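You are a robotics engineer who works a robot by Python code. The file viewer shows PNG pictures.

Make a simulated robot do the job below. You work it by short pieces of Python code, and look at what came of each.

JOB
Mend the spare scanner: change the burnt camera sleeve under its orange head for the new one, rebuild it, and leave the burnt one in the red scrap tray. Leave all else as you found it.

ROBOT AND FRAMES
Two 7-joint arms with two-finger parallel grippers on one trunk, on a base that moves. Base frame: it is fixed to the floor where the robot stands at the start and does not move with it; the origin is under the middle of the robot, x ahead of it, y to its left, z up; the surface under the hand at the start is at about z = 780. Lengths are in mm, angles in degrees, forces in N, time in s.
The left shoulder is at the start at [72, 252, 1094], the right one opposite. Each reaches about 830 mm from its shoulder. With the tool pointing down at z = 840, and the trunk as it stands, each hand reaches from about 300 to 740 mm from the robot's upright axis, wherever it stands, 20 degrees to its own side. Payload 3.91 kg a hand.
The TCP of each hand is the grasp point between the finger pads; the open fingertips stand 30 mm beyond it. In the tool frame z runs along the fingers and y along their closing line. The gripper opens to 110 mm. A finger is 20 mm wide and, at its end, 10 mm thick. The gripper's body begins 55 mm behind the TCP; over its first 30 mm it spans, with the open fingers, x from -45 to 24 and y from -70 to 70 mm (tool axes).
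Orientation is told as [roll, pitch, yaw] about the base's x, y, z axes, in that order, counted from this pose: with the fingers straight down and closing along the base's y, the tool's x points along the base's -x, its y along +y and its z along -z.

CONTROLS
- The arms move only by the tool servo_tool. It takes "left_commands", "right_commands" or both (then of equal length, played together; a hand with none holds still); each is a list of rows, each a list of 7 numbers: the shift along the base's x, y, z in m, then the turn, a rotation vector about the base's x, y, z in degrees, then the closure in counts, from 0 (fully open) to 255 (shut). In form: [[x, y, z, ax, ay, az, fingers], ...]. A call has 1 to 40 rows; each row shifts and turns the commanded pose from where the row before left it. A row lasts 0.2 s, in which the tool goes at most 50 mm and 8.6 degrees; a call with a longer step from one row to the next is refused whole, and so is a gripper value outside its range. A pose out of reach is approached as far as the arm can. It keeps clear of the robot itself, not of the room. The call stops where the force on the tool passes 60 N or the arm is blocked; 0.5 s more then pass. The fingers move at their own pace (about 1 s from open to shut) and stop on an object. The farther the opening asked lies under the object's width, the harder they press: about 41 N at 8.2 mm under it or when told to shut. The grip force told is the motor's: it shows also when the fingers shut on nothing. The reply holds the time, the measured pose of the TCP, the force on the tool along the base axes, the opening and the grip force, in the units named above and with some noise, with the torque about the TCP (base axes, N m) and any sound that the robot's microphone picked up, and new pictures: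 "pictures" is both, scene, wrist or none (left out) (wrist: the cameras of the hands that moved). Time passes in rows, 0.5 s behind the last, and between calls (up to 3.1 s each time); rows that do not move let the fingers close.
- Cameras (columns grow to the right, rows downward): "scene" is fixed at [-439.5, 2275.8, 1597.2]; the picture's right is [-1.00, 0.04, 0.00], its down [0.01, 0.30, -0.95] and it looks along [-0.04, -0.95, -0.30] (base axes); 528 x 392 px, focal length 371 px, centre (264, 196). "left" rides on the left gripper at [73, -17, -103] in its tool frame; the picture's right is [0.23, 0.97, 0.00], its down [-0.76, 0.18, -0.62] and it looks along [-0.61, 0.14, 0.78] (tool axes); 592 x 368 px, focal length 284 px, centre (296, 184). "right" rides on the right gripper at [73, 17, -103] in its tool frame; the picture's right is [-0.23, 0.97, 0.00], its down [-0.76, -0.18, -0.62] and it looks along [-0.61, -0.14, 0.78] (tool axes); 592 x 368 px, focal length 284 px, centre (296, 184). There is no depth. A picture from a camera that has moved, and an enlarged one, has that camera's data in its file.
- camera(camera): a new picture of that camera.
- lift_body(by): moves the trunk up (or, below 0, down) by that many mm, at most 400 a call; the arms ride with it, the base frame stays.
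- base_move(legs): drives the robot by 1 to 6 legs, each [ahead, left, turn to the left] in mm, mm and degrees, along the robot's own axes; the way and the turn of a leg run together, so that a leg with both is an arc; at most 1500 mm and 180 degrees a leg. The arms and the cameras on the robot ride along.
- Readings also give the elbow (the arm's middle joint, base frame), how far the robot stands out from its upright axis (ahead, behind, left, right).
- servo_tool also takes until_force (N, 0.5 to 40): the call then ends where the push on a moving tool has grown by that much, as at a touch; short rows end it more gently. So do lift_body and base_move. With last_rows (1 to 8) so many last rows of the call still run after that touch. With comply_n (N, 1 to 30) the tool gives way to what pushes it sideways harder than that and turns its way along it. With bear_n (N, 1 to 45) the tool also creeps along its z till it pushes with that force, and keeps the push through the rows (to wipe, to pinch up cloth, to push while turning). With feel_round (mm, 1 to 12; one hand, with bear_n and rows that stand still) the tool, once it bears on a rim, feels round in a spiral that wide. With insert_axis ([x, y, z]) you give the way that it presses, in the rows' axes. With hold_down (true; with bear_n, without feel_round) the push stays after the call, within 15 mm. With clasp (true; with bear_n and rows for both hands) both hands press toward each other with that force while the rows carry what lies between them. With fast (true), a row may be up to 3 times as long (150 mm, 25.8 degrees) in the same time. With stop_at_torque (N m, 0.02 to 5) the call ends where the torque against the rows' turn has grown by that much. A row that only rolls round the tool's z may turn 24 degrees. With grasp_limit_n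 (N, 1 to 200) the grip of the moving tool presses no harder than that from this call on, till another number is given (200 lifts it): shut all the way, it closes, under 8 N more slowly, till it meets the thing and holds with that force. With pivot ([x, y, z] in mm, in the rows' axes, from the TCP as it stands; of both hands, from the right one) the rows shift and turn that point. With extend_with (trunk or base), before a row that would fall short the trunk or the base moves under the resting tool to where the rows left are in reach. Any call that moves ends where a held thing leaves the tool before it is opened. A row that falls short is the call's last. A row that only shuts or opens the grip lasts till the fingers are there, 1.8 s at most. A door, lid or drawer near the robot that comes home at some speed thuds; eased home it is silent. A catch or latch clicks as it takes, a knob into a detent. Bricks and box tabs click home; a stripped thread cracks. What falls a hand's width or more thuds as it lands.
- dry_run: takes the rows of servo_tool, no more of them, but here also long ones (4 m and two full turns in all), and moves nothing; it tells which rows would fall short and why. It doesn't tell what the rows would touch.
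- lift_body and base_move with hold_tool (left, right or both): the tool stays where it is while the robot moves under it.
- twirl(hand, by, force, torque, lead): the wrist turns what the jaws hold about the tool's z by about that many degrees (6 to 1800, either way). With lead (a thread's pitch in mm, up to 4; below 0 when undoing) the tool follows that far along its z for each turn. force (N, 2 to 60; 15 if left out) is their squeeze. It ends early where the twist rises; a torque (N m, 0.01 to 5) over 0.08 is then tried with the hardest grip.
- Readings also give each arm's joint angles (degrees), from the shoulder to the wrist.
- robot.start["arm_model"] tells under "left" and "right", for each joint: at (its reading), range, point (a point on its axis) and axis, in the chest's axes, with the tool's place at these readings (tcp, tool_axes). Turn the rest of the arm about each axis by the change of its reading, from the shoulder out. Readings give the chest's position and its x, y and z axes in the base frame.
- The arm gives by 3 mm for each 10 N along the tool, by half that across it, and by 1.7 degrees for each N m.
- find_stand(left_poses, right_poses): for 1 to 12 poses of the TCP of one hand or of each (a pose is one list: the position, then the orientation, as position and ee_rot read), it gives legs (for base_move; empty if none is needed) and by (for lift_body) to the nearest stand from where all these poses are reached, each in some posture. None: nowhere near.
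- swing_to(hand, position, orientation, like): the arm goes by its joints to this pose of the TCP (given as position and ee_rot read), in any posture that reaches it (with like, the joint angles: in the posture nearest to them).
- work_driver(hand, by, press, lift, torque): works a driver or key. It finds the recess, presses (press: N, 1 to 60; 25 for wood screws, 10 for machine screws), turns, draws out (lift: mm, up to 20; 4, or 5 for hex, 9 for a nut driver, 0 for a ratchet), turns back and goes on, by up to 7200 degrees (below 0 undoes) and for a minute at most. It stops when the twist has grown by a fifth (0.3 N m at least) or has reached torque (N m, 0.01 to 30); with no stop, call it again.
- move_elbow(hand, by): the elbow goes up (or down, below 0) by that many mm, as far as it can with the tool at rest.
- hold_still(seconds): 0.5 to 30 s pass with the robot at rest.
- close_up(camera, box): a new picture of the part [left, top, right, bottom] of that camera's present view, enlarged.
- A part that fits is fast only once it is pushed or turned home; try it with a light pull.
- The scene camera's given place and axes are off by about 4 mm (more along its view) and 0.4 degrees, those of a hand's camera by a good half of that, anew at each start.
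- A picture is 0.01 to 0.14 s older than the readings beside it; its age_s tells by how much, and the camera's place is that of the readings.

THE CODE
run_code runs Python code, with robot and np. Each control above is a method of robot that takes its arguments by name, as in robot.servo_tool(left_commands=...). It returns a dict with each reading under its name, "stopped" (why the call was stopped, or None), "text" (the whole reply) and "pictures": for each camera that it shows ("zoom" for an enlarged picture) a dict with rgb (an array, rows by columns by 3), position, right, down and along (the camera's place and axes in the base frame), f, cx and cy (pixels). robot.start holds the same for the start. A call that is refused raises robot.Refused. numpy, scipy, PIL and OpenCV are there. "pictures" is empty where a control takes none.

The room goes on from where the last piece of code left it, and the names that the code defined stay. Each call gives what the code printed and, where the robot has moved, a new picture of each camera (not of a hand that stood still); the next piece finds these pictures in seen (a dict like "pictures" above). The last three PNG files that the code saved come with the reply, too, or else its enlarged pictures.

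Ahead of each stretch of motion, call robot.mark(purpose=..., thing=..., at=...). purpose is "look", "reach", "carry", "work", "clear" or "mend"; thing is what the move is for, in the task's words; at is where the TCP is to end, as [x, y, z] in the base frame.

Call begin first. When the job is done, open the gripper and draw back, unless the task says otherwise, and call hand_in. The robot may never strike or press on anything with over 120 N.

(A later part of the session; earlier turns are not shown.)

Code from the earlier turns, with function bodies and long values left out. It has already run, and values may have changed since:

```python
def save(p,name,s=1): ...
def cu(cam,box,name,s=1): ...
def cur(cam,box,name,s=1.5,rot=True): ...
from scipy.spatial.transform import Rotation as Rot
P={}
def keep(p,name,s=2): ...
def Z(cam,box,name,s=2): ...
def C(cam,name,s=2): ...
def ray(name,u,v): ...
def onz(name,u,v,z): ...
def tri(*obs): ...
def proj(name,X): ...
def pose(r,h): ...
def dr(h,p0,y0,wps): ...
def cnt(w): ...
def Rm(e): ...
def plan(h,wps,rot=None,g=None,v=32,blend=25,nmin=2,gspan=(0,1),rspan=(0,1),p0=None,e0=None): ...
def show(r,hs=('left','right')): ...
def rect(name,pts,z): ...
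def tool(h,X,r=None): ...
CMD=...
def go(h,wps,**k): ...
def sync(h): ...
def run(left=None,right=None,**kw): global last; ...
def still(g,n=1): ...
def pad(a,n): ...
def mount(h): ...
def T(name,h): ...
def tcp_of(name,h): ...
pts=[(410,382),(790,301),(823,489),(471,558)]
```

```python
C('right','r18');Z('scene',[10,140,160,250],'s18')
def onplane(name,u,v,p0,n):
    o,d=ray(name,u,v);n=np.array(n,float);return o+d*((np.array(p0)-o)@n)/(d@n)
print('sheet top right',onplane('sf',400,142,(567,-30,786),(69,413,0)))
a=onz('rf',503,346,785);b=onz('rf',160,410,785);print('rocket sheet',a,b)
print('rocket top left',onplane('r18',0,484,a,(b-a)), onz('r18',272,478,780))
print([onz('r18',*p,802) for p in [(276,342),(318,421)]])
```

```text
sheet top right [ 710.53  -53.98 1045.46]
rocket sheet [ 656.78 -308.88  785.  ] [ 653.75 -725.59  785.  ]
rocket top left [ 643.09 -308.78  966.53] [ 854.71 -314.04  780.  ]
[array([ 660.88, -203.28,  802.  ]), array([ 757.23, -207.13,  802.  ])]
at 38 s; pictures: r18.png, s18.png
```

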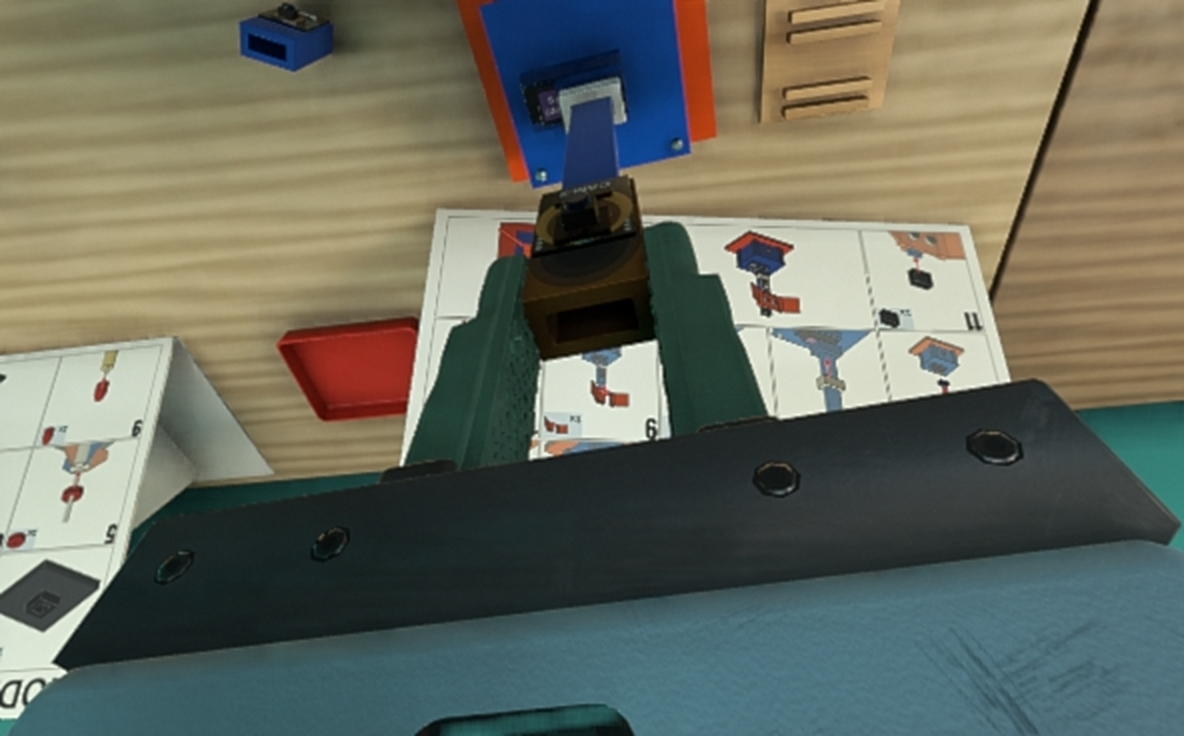

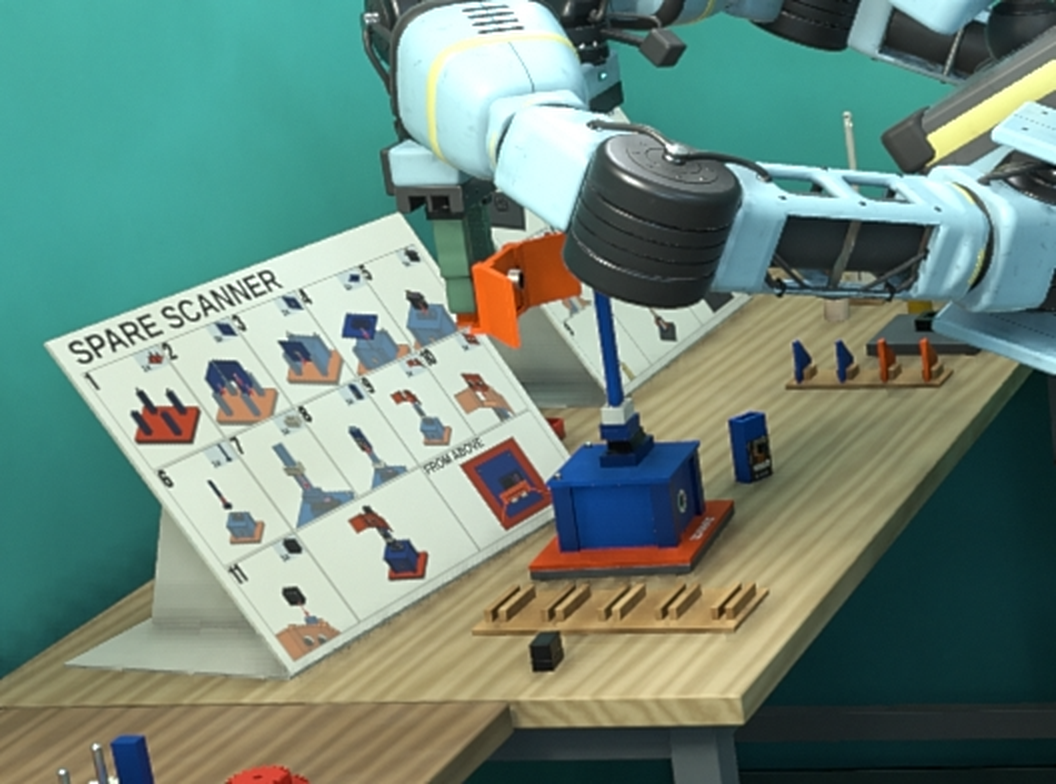

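```python
rows=go('right',[(530,-150,1104),(700,-160,940),(700,-160,862)],rot=(0,0,0),v=42,blend=[110,45])
t=robot.dry_run(right_commands=rows+[[0,0,-0.016,0,0,0,255]])['text'];print(len(rows),t)
if t.startswith('every row'):
    robot.mark(purpose='carry',thing='burnt camera sleeve, into the red scrap tray',at=[700,-160,851])
    r=run(right=rows)
    C('right','r19')
    if not r['stopped']:
        r=run(right=go('right',[(700,-160,845)],v=2.5),until_force=2)
        C('right','r20')
```

```text
15 every row is in reach
t 41.4 stopped None
right [701.6, -161.4, 862.4] [0.0, 0.0, 0.2] F [1.0, 0.3, -0.5] M [0.0, 0.01, 0.05] open 28.9 22.6 J [117.4, 4.4, -94.6, 26.3, -87.0, 85.4, -158.2]
   right joints allow a turn about the tool's z of [330.0, -10.0]
CMD {'right': [array([ 700., -160.,  862.]), array([ 0.,  0., -0.])]}
t 43.3 stopped stopped in row 7 (right hand): the force on the tool changed by as much as was asked; the commanded pose now lies on the row's line, as far along as the tool got
right [700.4, -159.6, 853.6] [0.0, 0.0, 0.2] F [-0.4, 0.5, 0.5] M [0.02, 0.06, 0.0] open 28.9 22.6 J [116.6, 4.2, -94.6, 26.0, -87.1, 84.7, -158.2]
   right joints allow a turn about the tool's z of [330.0, -10.0]
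   stopped in row 7 (right hand) the force on the tool changed by as much as was asked; the commanded pose now lies on the row's line, as far along as the tool got
CMD {'right': [array([ 700.4, -159.6,  853.6]), array([0. , 0. , 0.2])]}
at 43 s; pictures: scene, right, r19.png, r20.png
```

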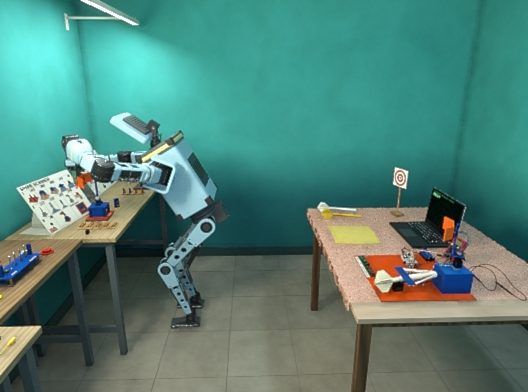

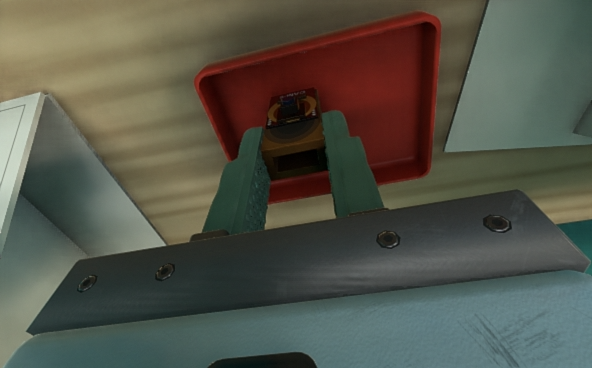

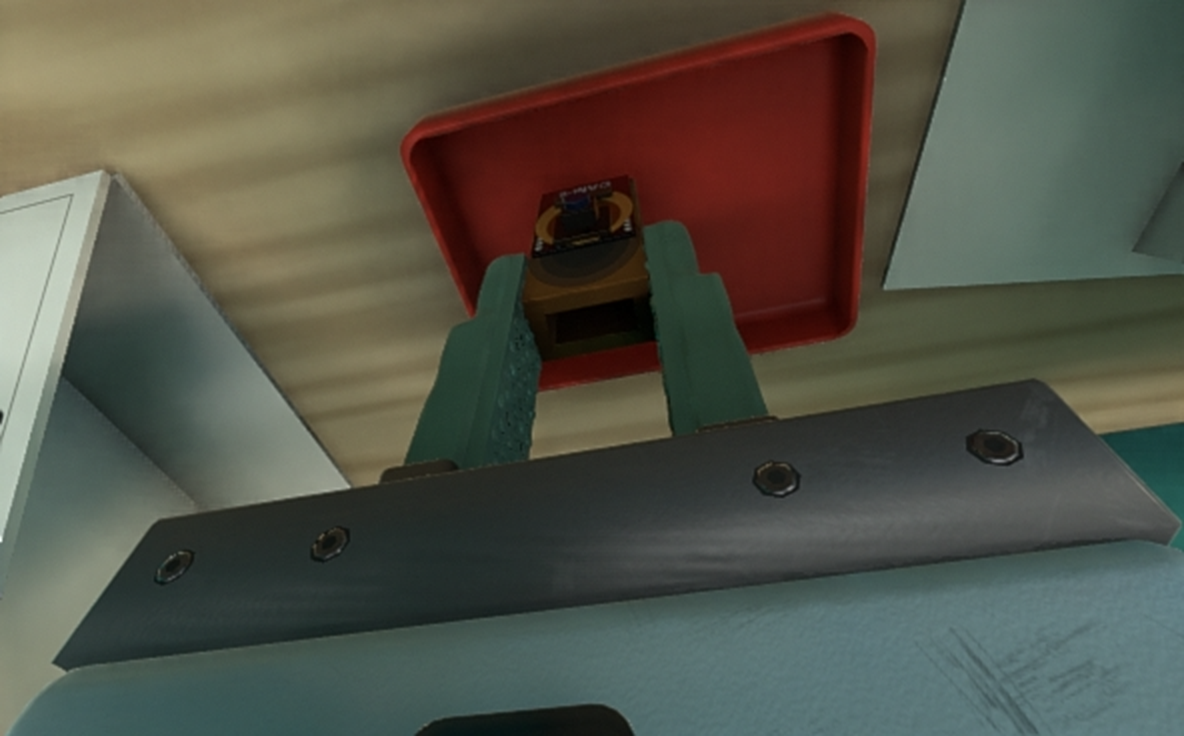

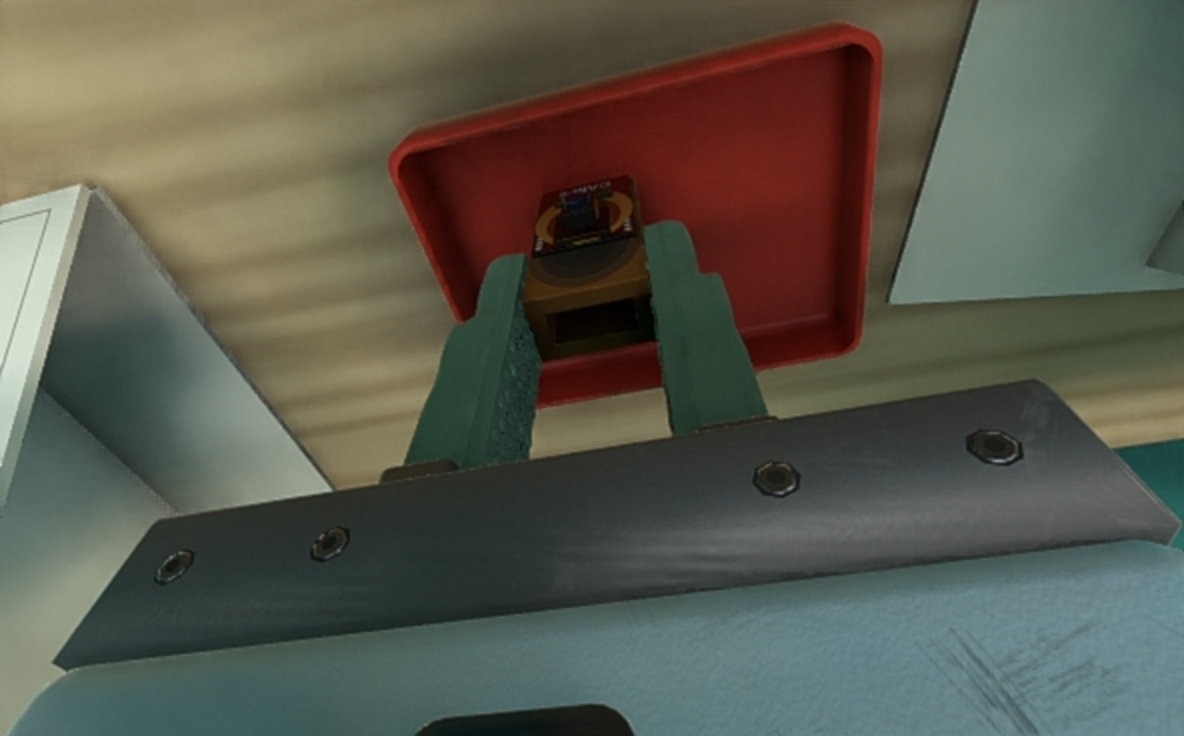

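```python
CMD['right']=[np.array([700,-160,852.5]),np.array([0,0,0.])]
robot.mark(purpose='clear',thing='burnt camera sleeve',at=[700,-160,900])
r=run(right=still(cnt(48),1))
rows=go('right',[(699,-160,925),(560,-152,930),(439.6,-80.8,915),(439.6,-80.8,884)],rot=(0,0,-25.1),v=40,blend=[32,60,15],rspan=(0.2,0.95))
t=robot.dry_run(right_commands=rows+[[0,0,-0.036,0,0,0,255]])['text'];print(len(rows),t)
if t.startswith('every row'):
    robot.mark(purpose='reach',thing='new camera sleeve',at=[439.6,-80.8,848])
    r=run(right=rows)
    Z('right',[196,50,396,174],'r21');Z('right',[256,80,346,136],'r21b');Z('scene',[70,180,135,225],'s21')
```

```text
t 43.9 stopped None
right [700.3, -159.6, 853.5] [0.0, 0.0, 0.2] F [0.3, -0.1, -0.1] M [0.01, 0.04, 0.01] open 48.0 0.2 J [116.6, 4.2, -94.6, 26.1, -87.1, 84.7, -158.2]
   left_mean force [-0.13, -0.06, -0.18]
   right_mean force [-0.11, 0.23, 0.39]
   right joints allow a turn about the tool's z of [330.0, -10.0]
CMD {'right': [array([ 700. , -160. ,  852.5]), array([0., 0., 0.])]}
12 every row is in reach
t 46.7 stopped None
right [440.0, -83.0, 886.1] [0.0, -0.1, -25.0] F [-0.7, -0.1, 0.0] M [-0.01, 0.0, 0.02] open 48.0 0.1 J [122.9, 28.2, -96.4, 112.4, -89.8, 84.4, -70.9]
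   right joints allow a turn about the tool's z of [240.0, -100.0]
CMD {'right': [array([439.6, -80.8, 884. ]), array([  0. ,   0. , -25.1])]}
at 47 s; pictures: scene, right, r21.png, r21b.png, s21.png
```

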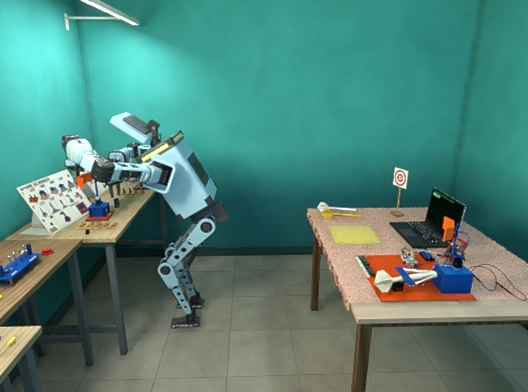

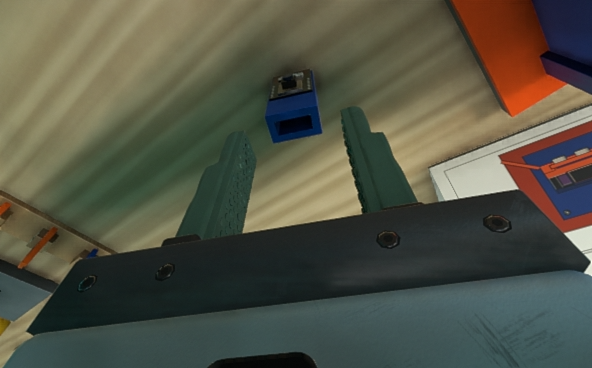

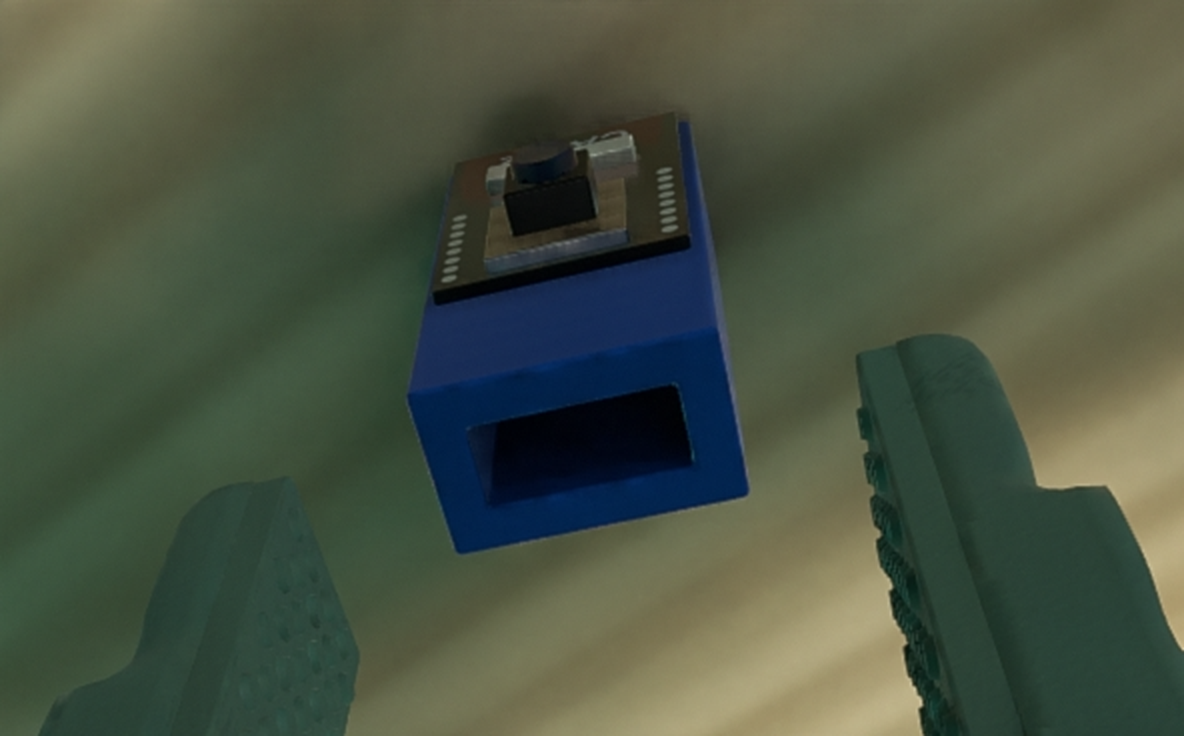

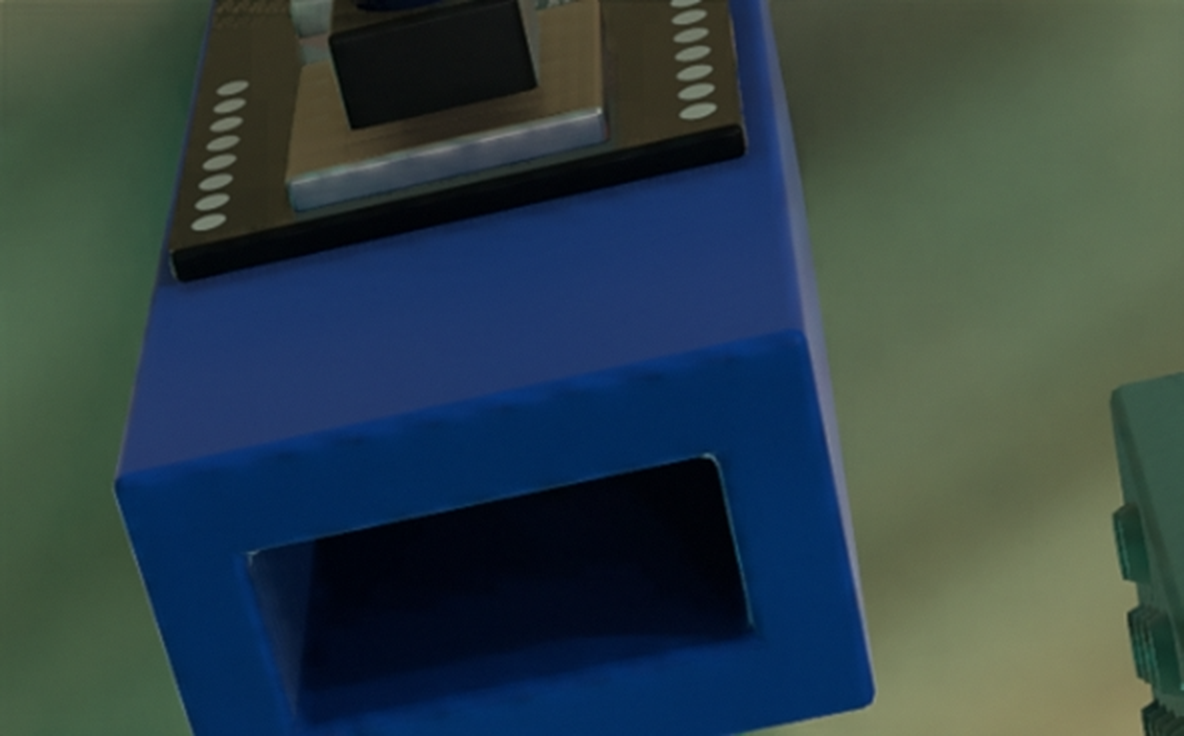

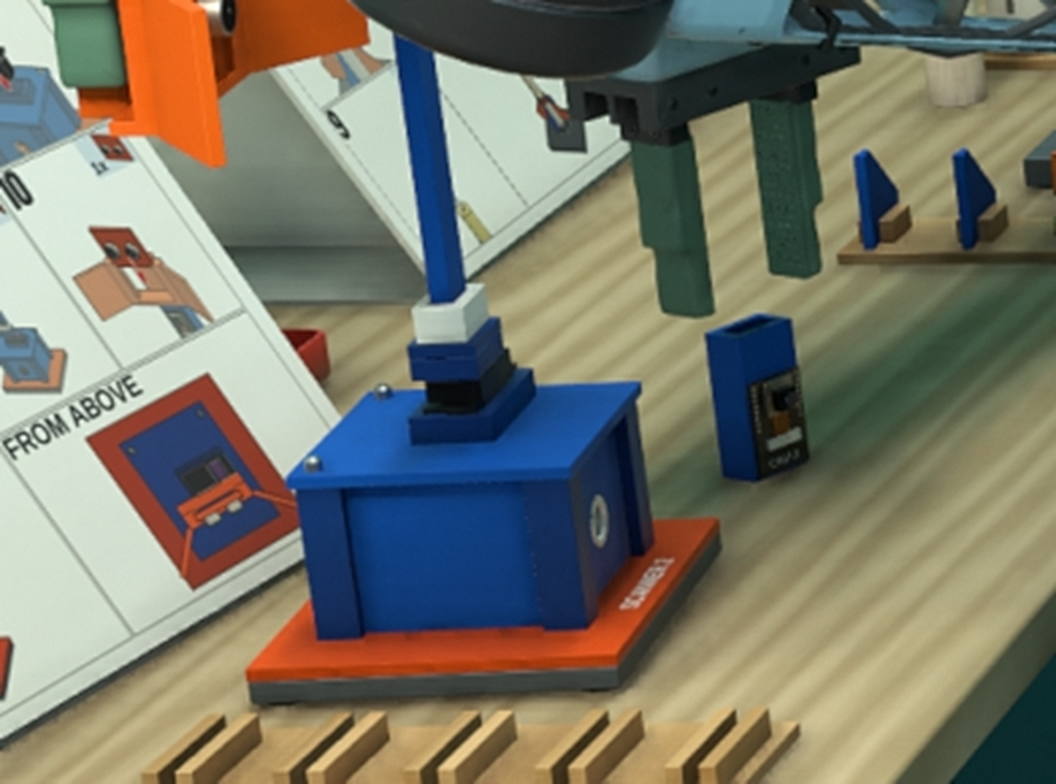

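```python
pts=[(406,394),(718,326),(750,494),(457,555)]
for z in (-44,-43,-42,-41): rect(T('r21','right'),pts,z)
print('old in hand');rect(T('r17','right'),[(383,484),(762,398),(796,593),(447,659)],-6);rect('r17T',[(455,518),(712,465),(729,557),(483,605)],-6)
print('old at r13');rect(T('r13','right'),[(460,287),(712,227),(736,373),(499,424)],-90)
print(tcp_of('r21','right'))
```

```text
z -44 c [ -0.58  -0.9  -44.  ] sides [29.74, 17.65, 29.79, 17.81] yaw 0.04
z -43 c [ -1.07  -0.78 -43.  ] sides [29.54, 17.53, 29.59, 17.69] yaw 0.04
z -42 c [ -1.57  -0.65 -42.  ] sides [29.33, 17.4, 29.38, 17.57] yaw 0.04
z -41 c [ -2.06  -0.53 -41.  ] sides [29.13, 17.28, 29.18, 17.44] yaw 0.04
old in hand
z -6 c [-1.55  0.6  -6.  ] sides [29.25, 17.98, 28.95, 17.32] yaw 0.87
z -6 c [-1.62  0.5  -6.  ] sides [20.16, 8.56, 20.02, 8.5] yaw 0.43
old at r13
z -90 c [  0.67   0.92 -90.  ] sides [29.63, 17.58, 29.26, 17.29] yaw -0.04
(array([439.11, -79.78, 884.29]), array([  0.03,   0.  , -24.98]))
at 47 s; pictures: none, as the robot has not moved
```

```python
r=run(right=go('right',[(439.1,-81.8,848.3)],rot=(0,0,-25.3),v=12,g=cnt(38))+still(255,3),grasp_limit_n=30)
Z('right',[196,70,396,194],'r22');Z('right',[246,60,346,122],'r22b')
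```

```text
t 49.1 stopped None
right [440.2, -81.5, 849.9] [0.0, 0.0, -25.5] F [-0.6, 0.0, -0.7] M [-0.03, -0.02, -0.03] open 28.8 24.4 J [119.3, 27.8, -98.6, 111.7, -94.1, 82.0, -70.3]
   left_mean force [0.24, 0.17, -0.47]
   right_mean force [-0.27, -0.23, -0.14]
   right joints allow a turn about the tool's z of [240.0, -100.0]
CMD {'right': [array([439.1, -81.8, 848.3]), array([  0. ,   0. , -25.3])]}
at 49 s; pictures: scene, right, r22.png, r22b.png
```

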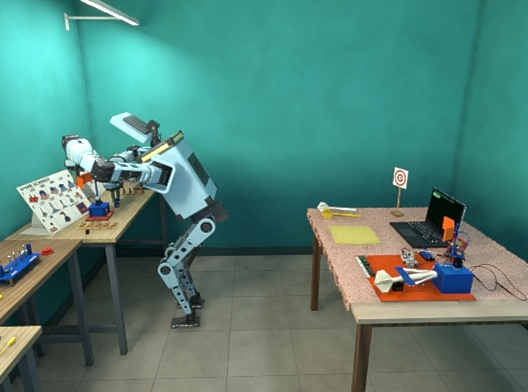

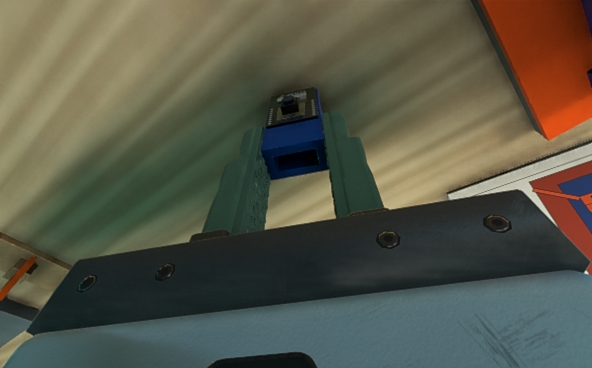

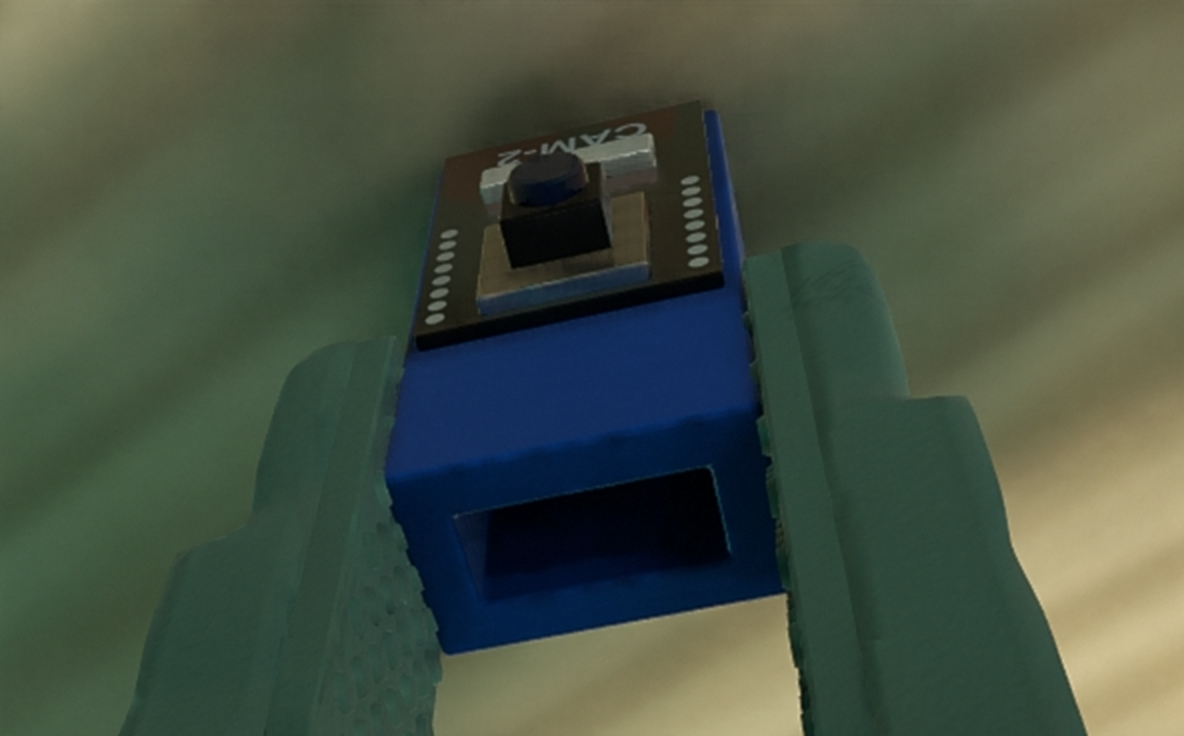

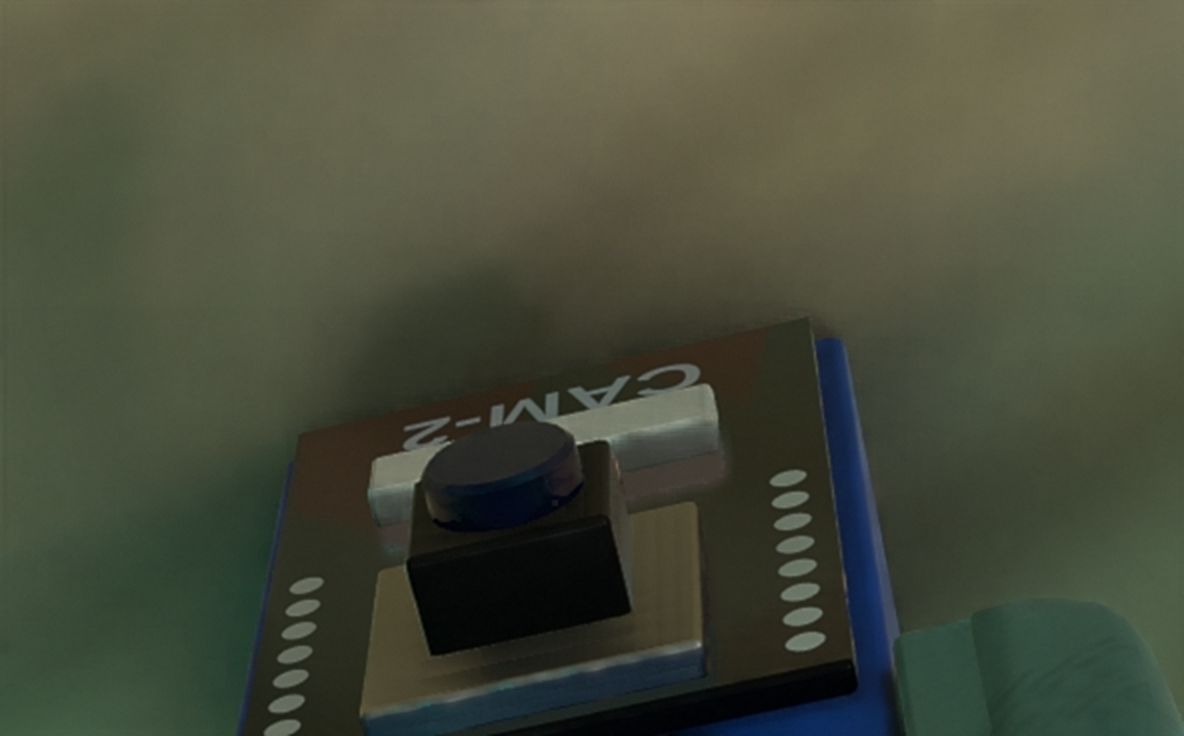

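```python
rows=go('right',[(442,-78,1122),(479.6,100.7,1122),(479.6,100.7,1106)],rot=(0,0,5.6),v=40,blend=[110,10],rspan=(0.15,0.9))
t=robot.dry_run(right_commands=rows+[[0,0,-0.125,0,0,0,255]])['text'];print(len(rows),t)
if t.startswith('every row'):
    robot.mark(purpose='carry',thing='new camera sleeve, onto the mast',at=[479.7,100.7,982])
    r=run(right=rows)
    Z('right',[196,70,396,194],'r23');Z('right',[246,60,346,122],'r23b');C('right','r23c')
```

```text
13 every row is in reach
t 52.2 stopped None
right [478.7, 98.8, 1106.4] [0.1, -0.1, 5.5] F [0.3, -0.5, 0.8] M [-0.01, 0.02, 0.02] open 28.8 24.3 J [143.4, -7.2, -84.9, 64.0, -70.0, 101.4, -111.2]
   right joints allow a turn about the tool's z of [200.0, -60.0]
CMD {'right': [array([ 479.6,  100.7, 1106. ]), array([0. , 0. , 5.6])]}
at 52 s; pictures: scene, right, r23.png, r23b.png, r23c.png
```

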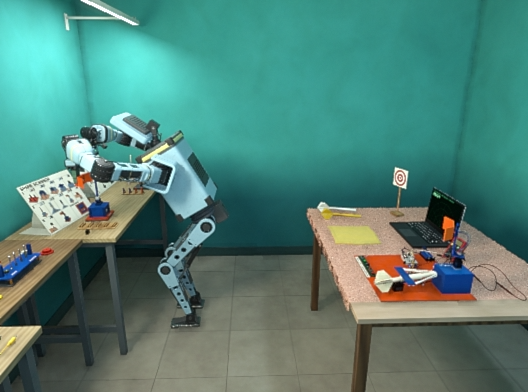

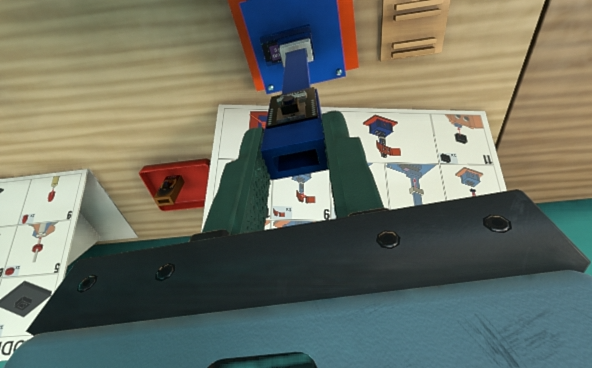

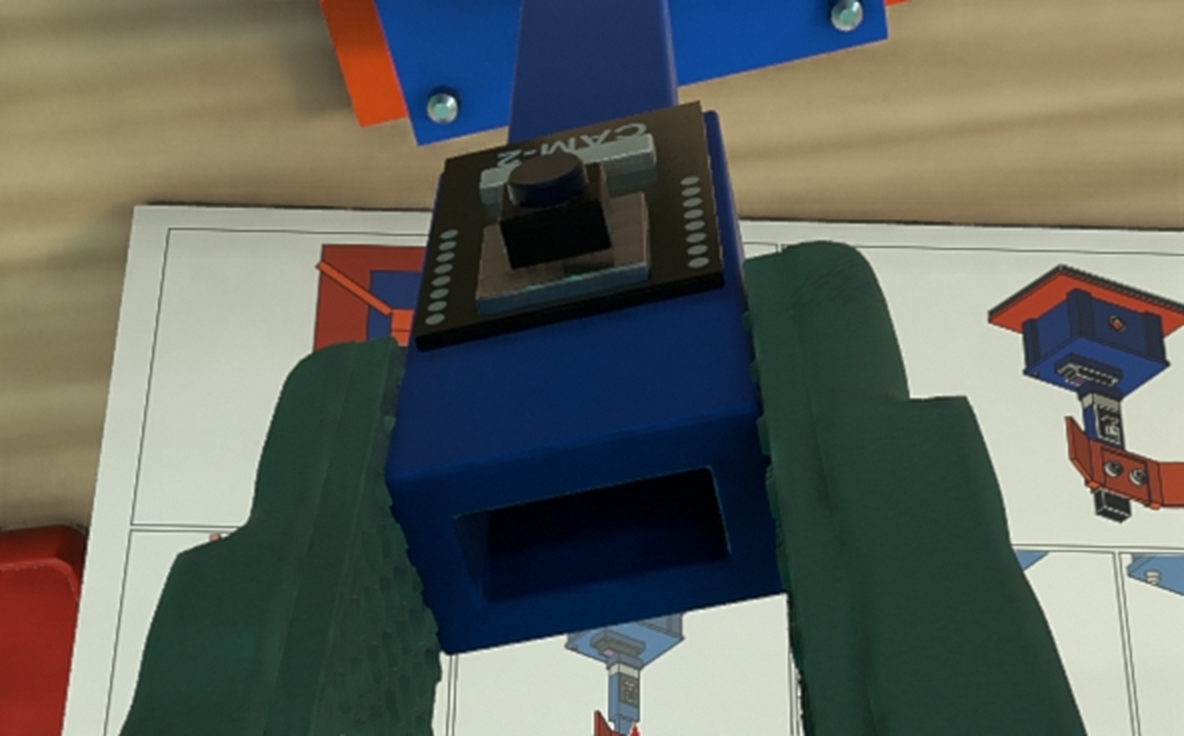

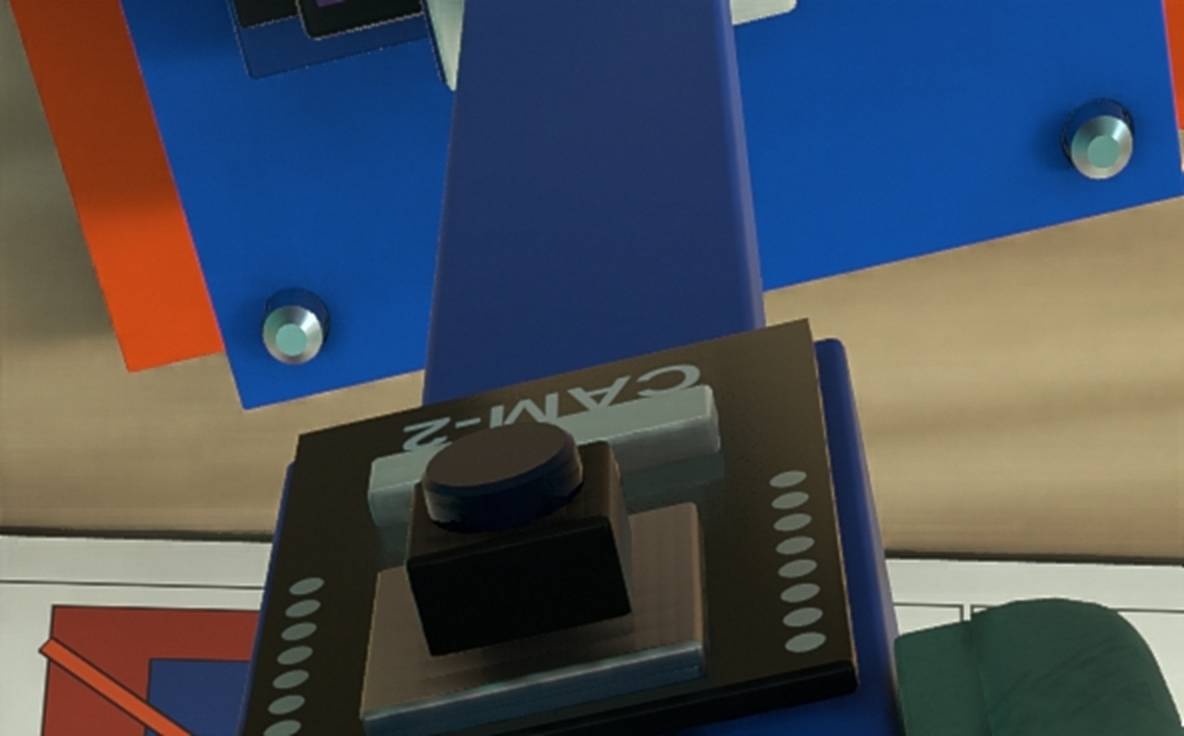

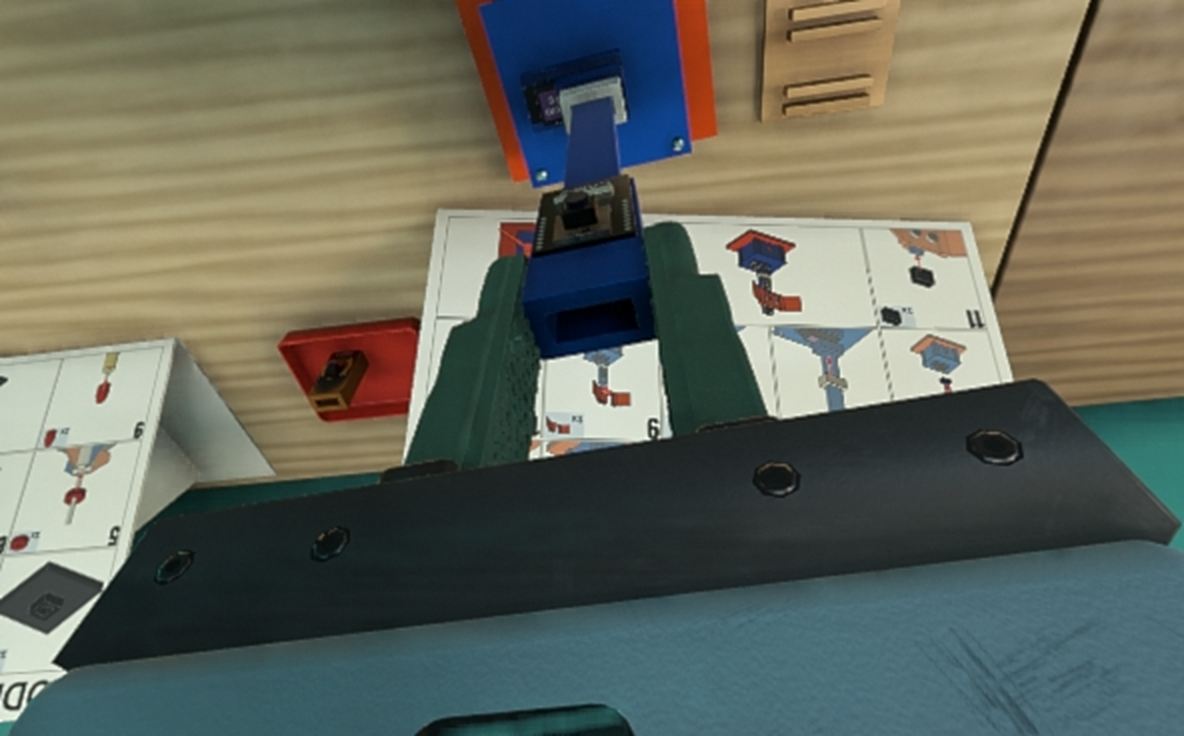

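```python
for n in ('r13','r13b','r14','r15','r16','r16b','r17','r17b','r18','r23','r23b','r23c'): print(n,tcp_of(n,'right'))
S=[]
for i in range(12):
    P['tmp']=dict(robot.camera(camera='right')['pictures']['right'],s=1);S.append(np.r_[tcp_of('tmp','right')])
print(np.array(S));print(np.mean(S,0),np.std(S,0))
```

```text
r13 (array([ 477.78,  100.19, 1065.58]), array([-0.03,  0.26,  5.2 ]))
r13b (array([ 477.78,  100.19, 1065.58]), array([-0.03,  0.26,  5.2 ]))
r14 (array([ 477.78,  100.19, 1065.58]), array([-0.03,  0.26,  5.2 ]))
r15 (array([478.69,  98.27, 980.95]), array([0.03, 0.19, 5.16]))
r16 (array([479.4 , 101.82, 981.68]), array([-0.08,  0.19,  5.67]))
r16b (array([479.4 , 101.82, 981.68]), array([-0.08,  0.19,  5.67]))
r17 (array([ 478.91,  101.71, 1107.51]), array([0.06, 0.29, 5.8 ]))
r17b (array([ 478.91,  101.71, 1107.51]), array([0.06, 0.29, 5.8 ]))
r18 (array([ 478.91,  101.71, 1107.51]), array([0.06, 0.29, 5.8 ]))
r23 (array([ 479.19,  101.4 , 1106.18]), array([ 0.18, -0.02,  5.43]))
r23b (array([ 479.19,  101.4 , 1106.18]), array([ 0.18, -0.02,  5.43]))
r23c (array([ 479.19,  101.4 , 1106.18]), array([ 0.18, -0.02,  5.43]))
[[ 479.19  101.4  1106.18    0.18   -0.02    5.43]
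 [ 479.19  101.4  1106.18    0.18   -0.02    5.43]
 [ 479.19  101.4  1106.18    0.18   -0.02    5.43]
 [ 479.19  101.4  1106.18    0.18   -0.02    5.43]
 [ 479.19  101.4  1106.18    0.18   -0.02    5.43]
 [ 479.19  101.4  1106.18    0.18   -0.02    5.43]
 [ 479.19  101.4  1106.18    0.18   -0.02    5.43]
 [ 479.19  101.4  1106.18    0.18   -0.02    5.43]
 [ 479.19  101.4  1106.18    0.18   -0.02    5.43]
 [ 479.19  101.4  1106.18    0.18   -0.02    5.43]
 [ 479.19  101.4  1106.18    0.18   -0.02    5.43]
 [ 479.19  101.4  1106.18    0.18   -0.02    5.43]]
[ 479.19  101.4  1106.18    0.18   -0.02    5.43] [0. 0. 0. 0. 0. 0.]
at 52 s; pictures: none, as the robot has not moved
```

```python
import cv2
from scipy.optimize import least_squares
def gray(n): return cv2.GaussianBlur(cv2.cvtColor(np.asarray(P[n]['rgb']).astype(np.uint8),cv2.COLOR_RGB2GRAY),(0,0),0.8)
sheet_n=np.cross(np.array([637,383,785.])-[567,-30,786],np.array([710.5,-54,1045.5])-[567,-30,786]);sheet_n/=np.linalg.norm(sheet_n)
def feats(a,b,regions,q=0.05):
    ga,gb=gray(a),gray(b);out=[]
    for poly,pl in regions:
        m=np.zeros_like(ga);cv2.fillPoly(m,[(np.array(poly)/2).astype(np.int32)],255)
        c=cv2.goodFeaturesToTrack(ga,40,q,5,mask=m)
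        if c is None: continue
        d,st,err=cv2.calcOpticalFlowPyrLK(ga,gb,c,None,winSize=(15,15),maxLevel=2,criteria=(3,50,0.001))
        for u,w,s in zip(c[:,0],d[:,0],st[:,0]):
            if not s: continue
            U=(u+.5)*2;W=(w+.5)*2
            X=onplane(a,*U,(567,-30,786),sheet_n) if pl=='sheet' else onz(a,*U,pl)
            out.append((a,b,X,W))
    return out
def relpose(F,pt):
    def res(x):
        R=Rot.from_rotvec(x[3:],degrees=True);o=[]
        for a,b,X,W in F:
            q=dict(P[b]);q['position']=R.apply(P[a]['position']-pt)+pt+x[:3]
            for k in('right','down','along'):q[k]=R.apply(P[a][k])
            o+=list(proj(q,X)-W)
        return np.array(o)
    s=least_squares(res,np.zeros(6),loss='soft_l1',f_scale=0.3)
    sg=np.median(abs(s.fun))*1.48
    print('n',len(F),'sig',round(sg,2),'d',s.x,'sd',np.sqrt(np.diag(np.linalg.inv(s.jac.T@s.jac)))*sg);return s.x
F=feats('r18','r23c',[([(760,5),(900,5),(890,125),(760,125)],790),([(730,215),(975,220),(1000,370),(780,390)],'sheet'),([(430,205),(490,205),(480,290),(425,325)],'sheet'),([(20,352),(180,335),(170,380),(20,390)],800)])
F+=feats('r17','r23',[([(410,80),(480,80),(480,155),(405,155)],862),([(815,3),(895,3),(895,55),(815,55)],862),([(345,110),(380,110),(380,140),(345,140)],794),([(120,195),(385,200),(380,320),(270,340),(230,510),(100,540)],'sheet'),([(930,240),(1180,240),(1180,560),(1040,560)],'sheet')])
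F+=feats('r17b','r23b',[([(230,280),(340,280),(340,420),(225,420)],862),([(1045,95),(1145,95),(1145,195),(1045,195)],862),([(110,355),(150,355),(150,390),(110,390)],794),([(20,590),(200,600),(200,720),(20,720)],'sheet')])
x=relpose(F,np.array([479.,101,1039]))
```

```text
n 145 sig 0.28 d [-0.36 -0.62 -1.07  0.12 -0.27 -0.27] sd [0.03 0.03 0.05 0.01 0.01 0.  ]
at 52 s; pictures: none, as the robot has not moved
```

```python
for n,sl,ms in (('r17b',[(286,468),(841,343),(298,439),(805,322)],[(411,412),(459,0),(756,332),(725,0)]),('r23b',[(289,464),(844,338),(301,434),(808,318)],[(422,404),(465,0),(765,327),(732,0)])):
    t=T(n,'right')
    a=[onz(t,*p,-68.3) for p in sl];print(n,np.array(a),(a[0]+a[1])/2,(a[2]+a[3])/2)
    xf=(a[0][0]+a[1][0])/2+4.9
    print([onplane(t,*p,(xf,0,0),(1,0,0)) for p in ms[:2]],[onplane(t,*p,(xf+7.6,0,0),(1,0,0)) for p in ms[2:]])
```

```text
r17b [[ -9.07 -14.41 -68.3 ]
 [ -8.99  15.23 -68.3 ]
 [-10.44 -13.35 -68.3 ]
 [-10.47  13.63 -68.3 ]] [ -9.03   0.41 -68.3 ] [-10.46   0.14 -68.3 ]
[array([ -4.13,  -9.69, -85.74]), array([  -4.13,   -9.5 , -169.02])] [array([   3.47,    9.76, -106.71]), array([   3.47,   10.09, -180.04])]
r23b [[ -9.25 -14.19 -68.3 ]
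 [ -9.21  15.43 -68.3 ]
 [-10.66 -13.13 -68.3 ]
 [-10.64  13.82 -68.3 ]] [ -9.23   0.62 -68.3 ] [-10.65   0.35 -68.3 ]
[array([ -4.33,  -9.  , -86.05]), array([  -4.33,   -8.94, -167.84])] [array([   3.27,   10.38, -106.67]), array([   3.27,   10.66, -178.84])]
at 52 s; pictures: none, as the robot has not moved
```

```python
r=run(right=go('right',[(480.0,100.9,1100),(480.0,100.9,1078)],v=3,blend=1),until_force=3)
Z('right',[196,70,396,194],'r24');Z('right',[246,60,346,122],'r24b')
```

```text
t 54.9 stopped None
right [479.6, 100.6, 1080.4] [0.1, -0.1, 5.5] F [0.1, -0.6, 0.0] M [-0.04, -0.01, 0.01] open 28.8 23.9 J [140.9, -6.3, -86.2, 67.3, -71.5, 98.9, -109.7]
   right joints allow a turn about the tool's z of [220.0, -60.0]
CMD {'right': [array([ 480. ,  100.9, 1078. ]), array([0. , 0. , 5.6])]}
at 55 s; pictures: scene, right, r24.png, r24b.png
```

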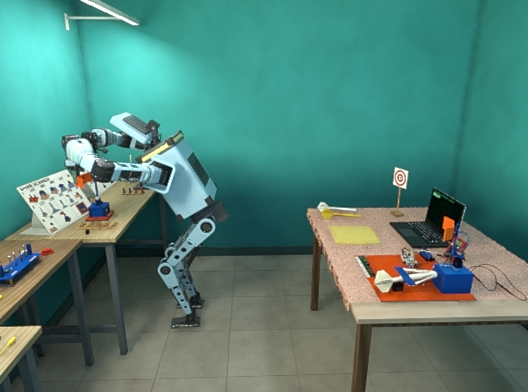

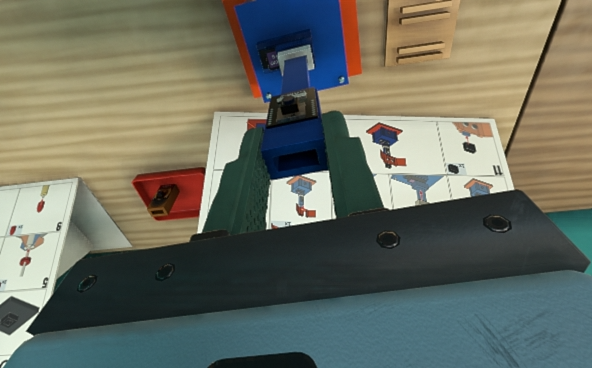

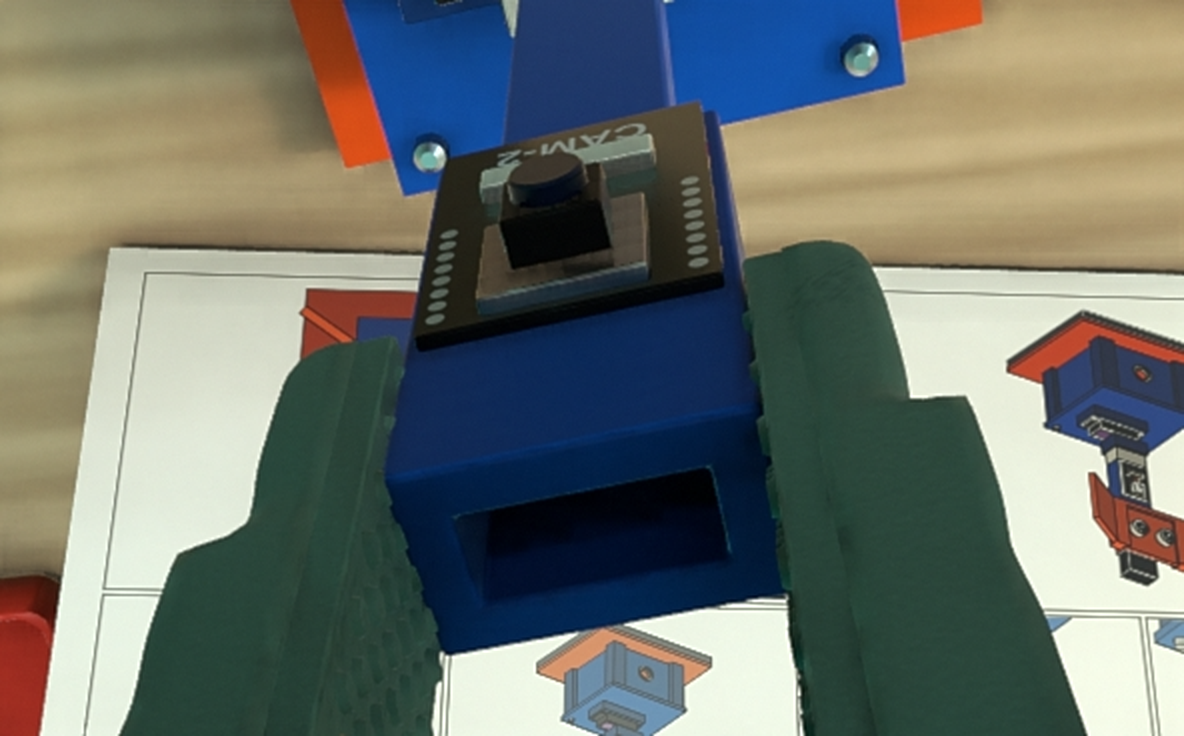

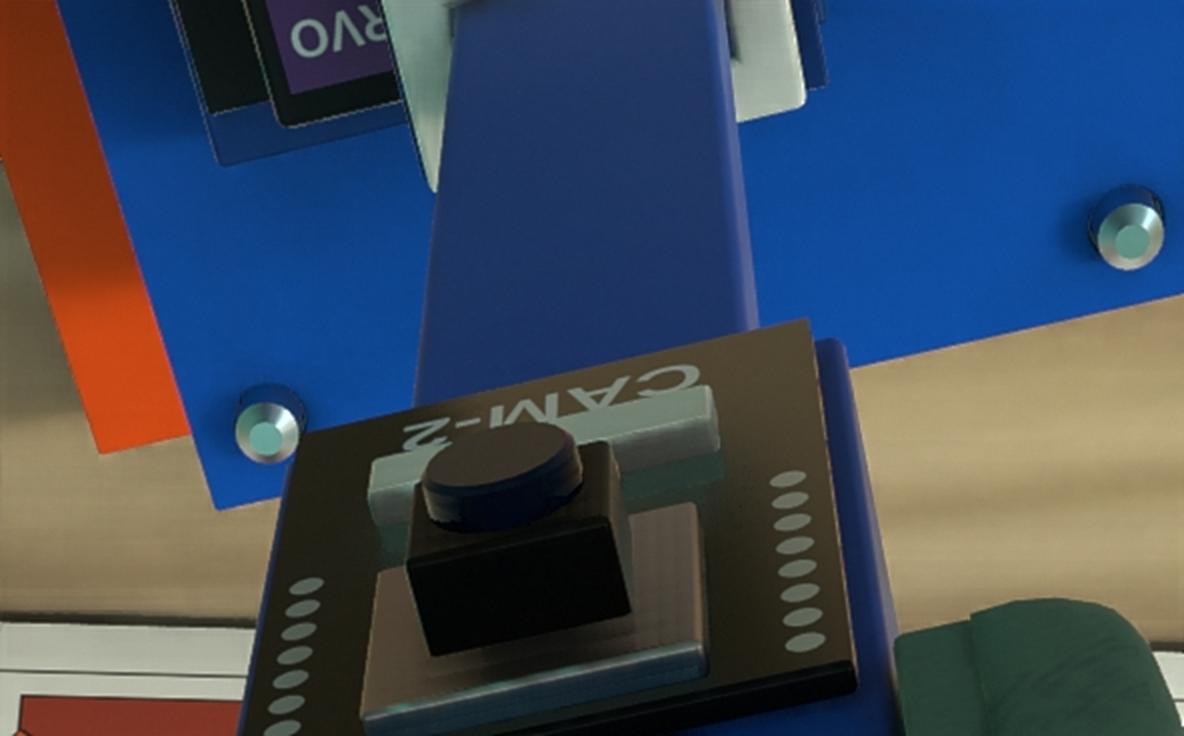

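```python
rows=go('right',[(480.0,100.7,987)],v=5)
rows=rows[:-2]; zz=CMD['right'][0][2]+sum(x[2] for x in rows)*1000
n=int(np.ceil((zz-978.5)/2)); rows+= [[0,0,-(zz-978.5)/n/1000,0,0,0,255]]*n
r=run(right=rows,until_force=6)
Z('right',[196,70,396,194],'r25');Z('right',[246,70,346,132],'r25b');Z('scene',[80,160,125,205],'s25')
```

```text
t 60.9 stopped stopped in row 26 (right hand): the force on the tool changed by as much as was asked; the commanded pose now lies on the row's line, as far along as the tool got
right [480.2, 99.7, 983.2] [0.1, -0.1, 5.5] F [0.4, 0.3, 1.2] M [-0.02, 0.01, -0.01] open 28.8 23.8 J [132.3, -4.3, -91.5, 75.2, -77.8, 90.6, -106.1]
   right joints allow a turn about the tool's z of [290.0, -60.0]
   stopped in row 26 (right hand) the force on the tool changed by as much as was asked; the commanded pose now lies on the row's line, as far along as the tool got
CMD {'right': [array([480.2,  99.7, 983.2]), array([ 0.1, -0.1,  5.5])]}
at 61 s; pictures: scene, right, r25.png, r25b.png, s25.png
```

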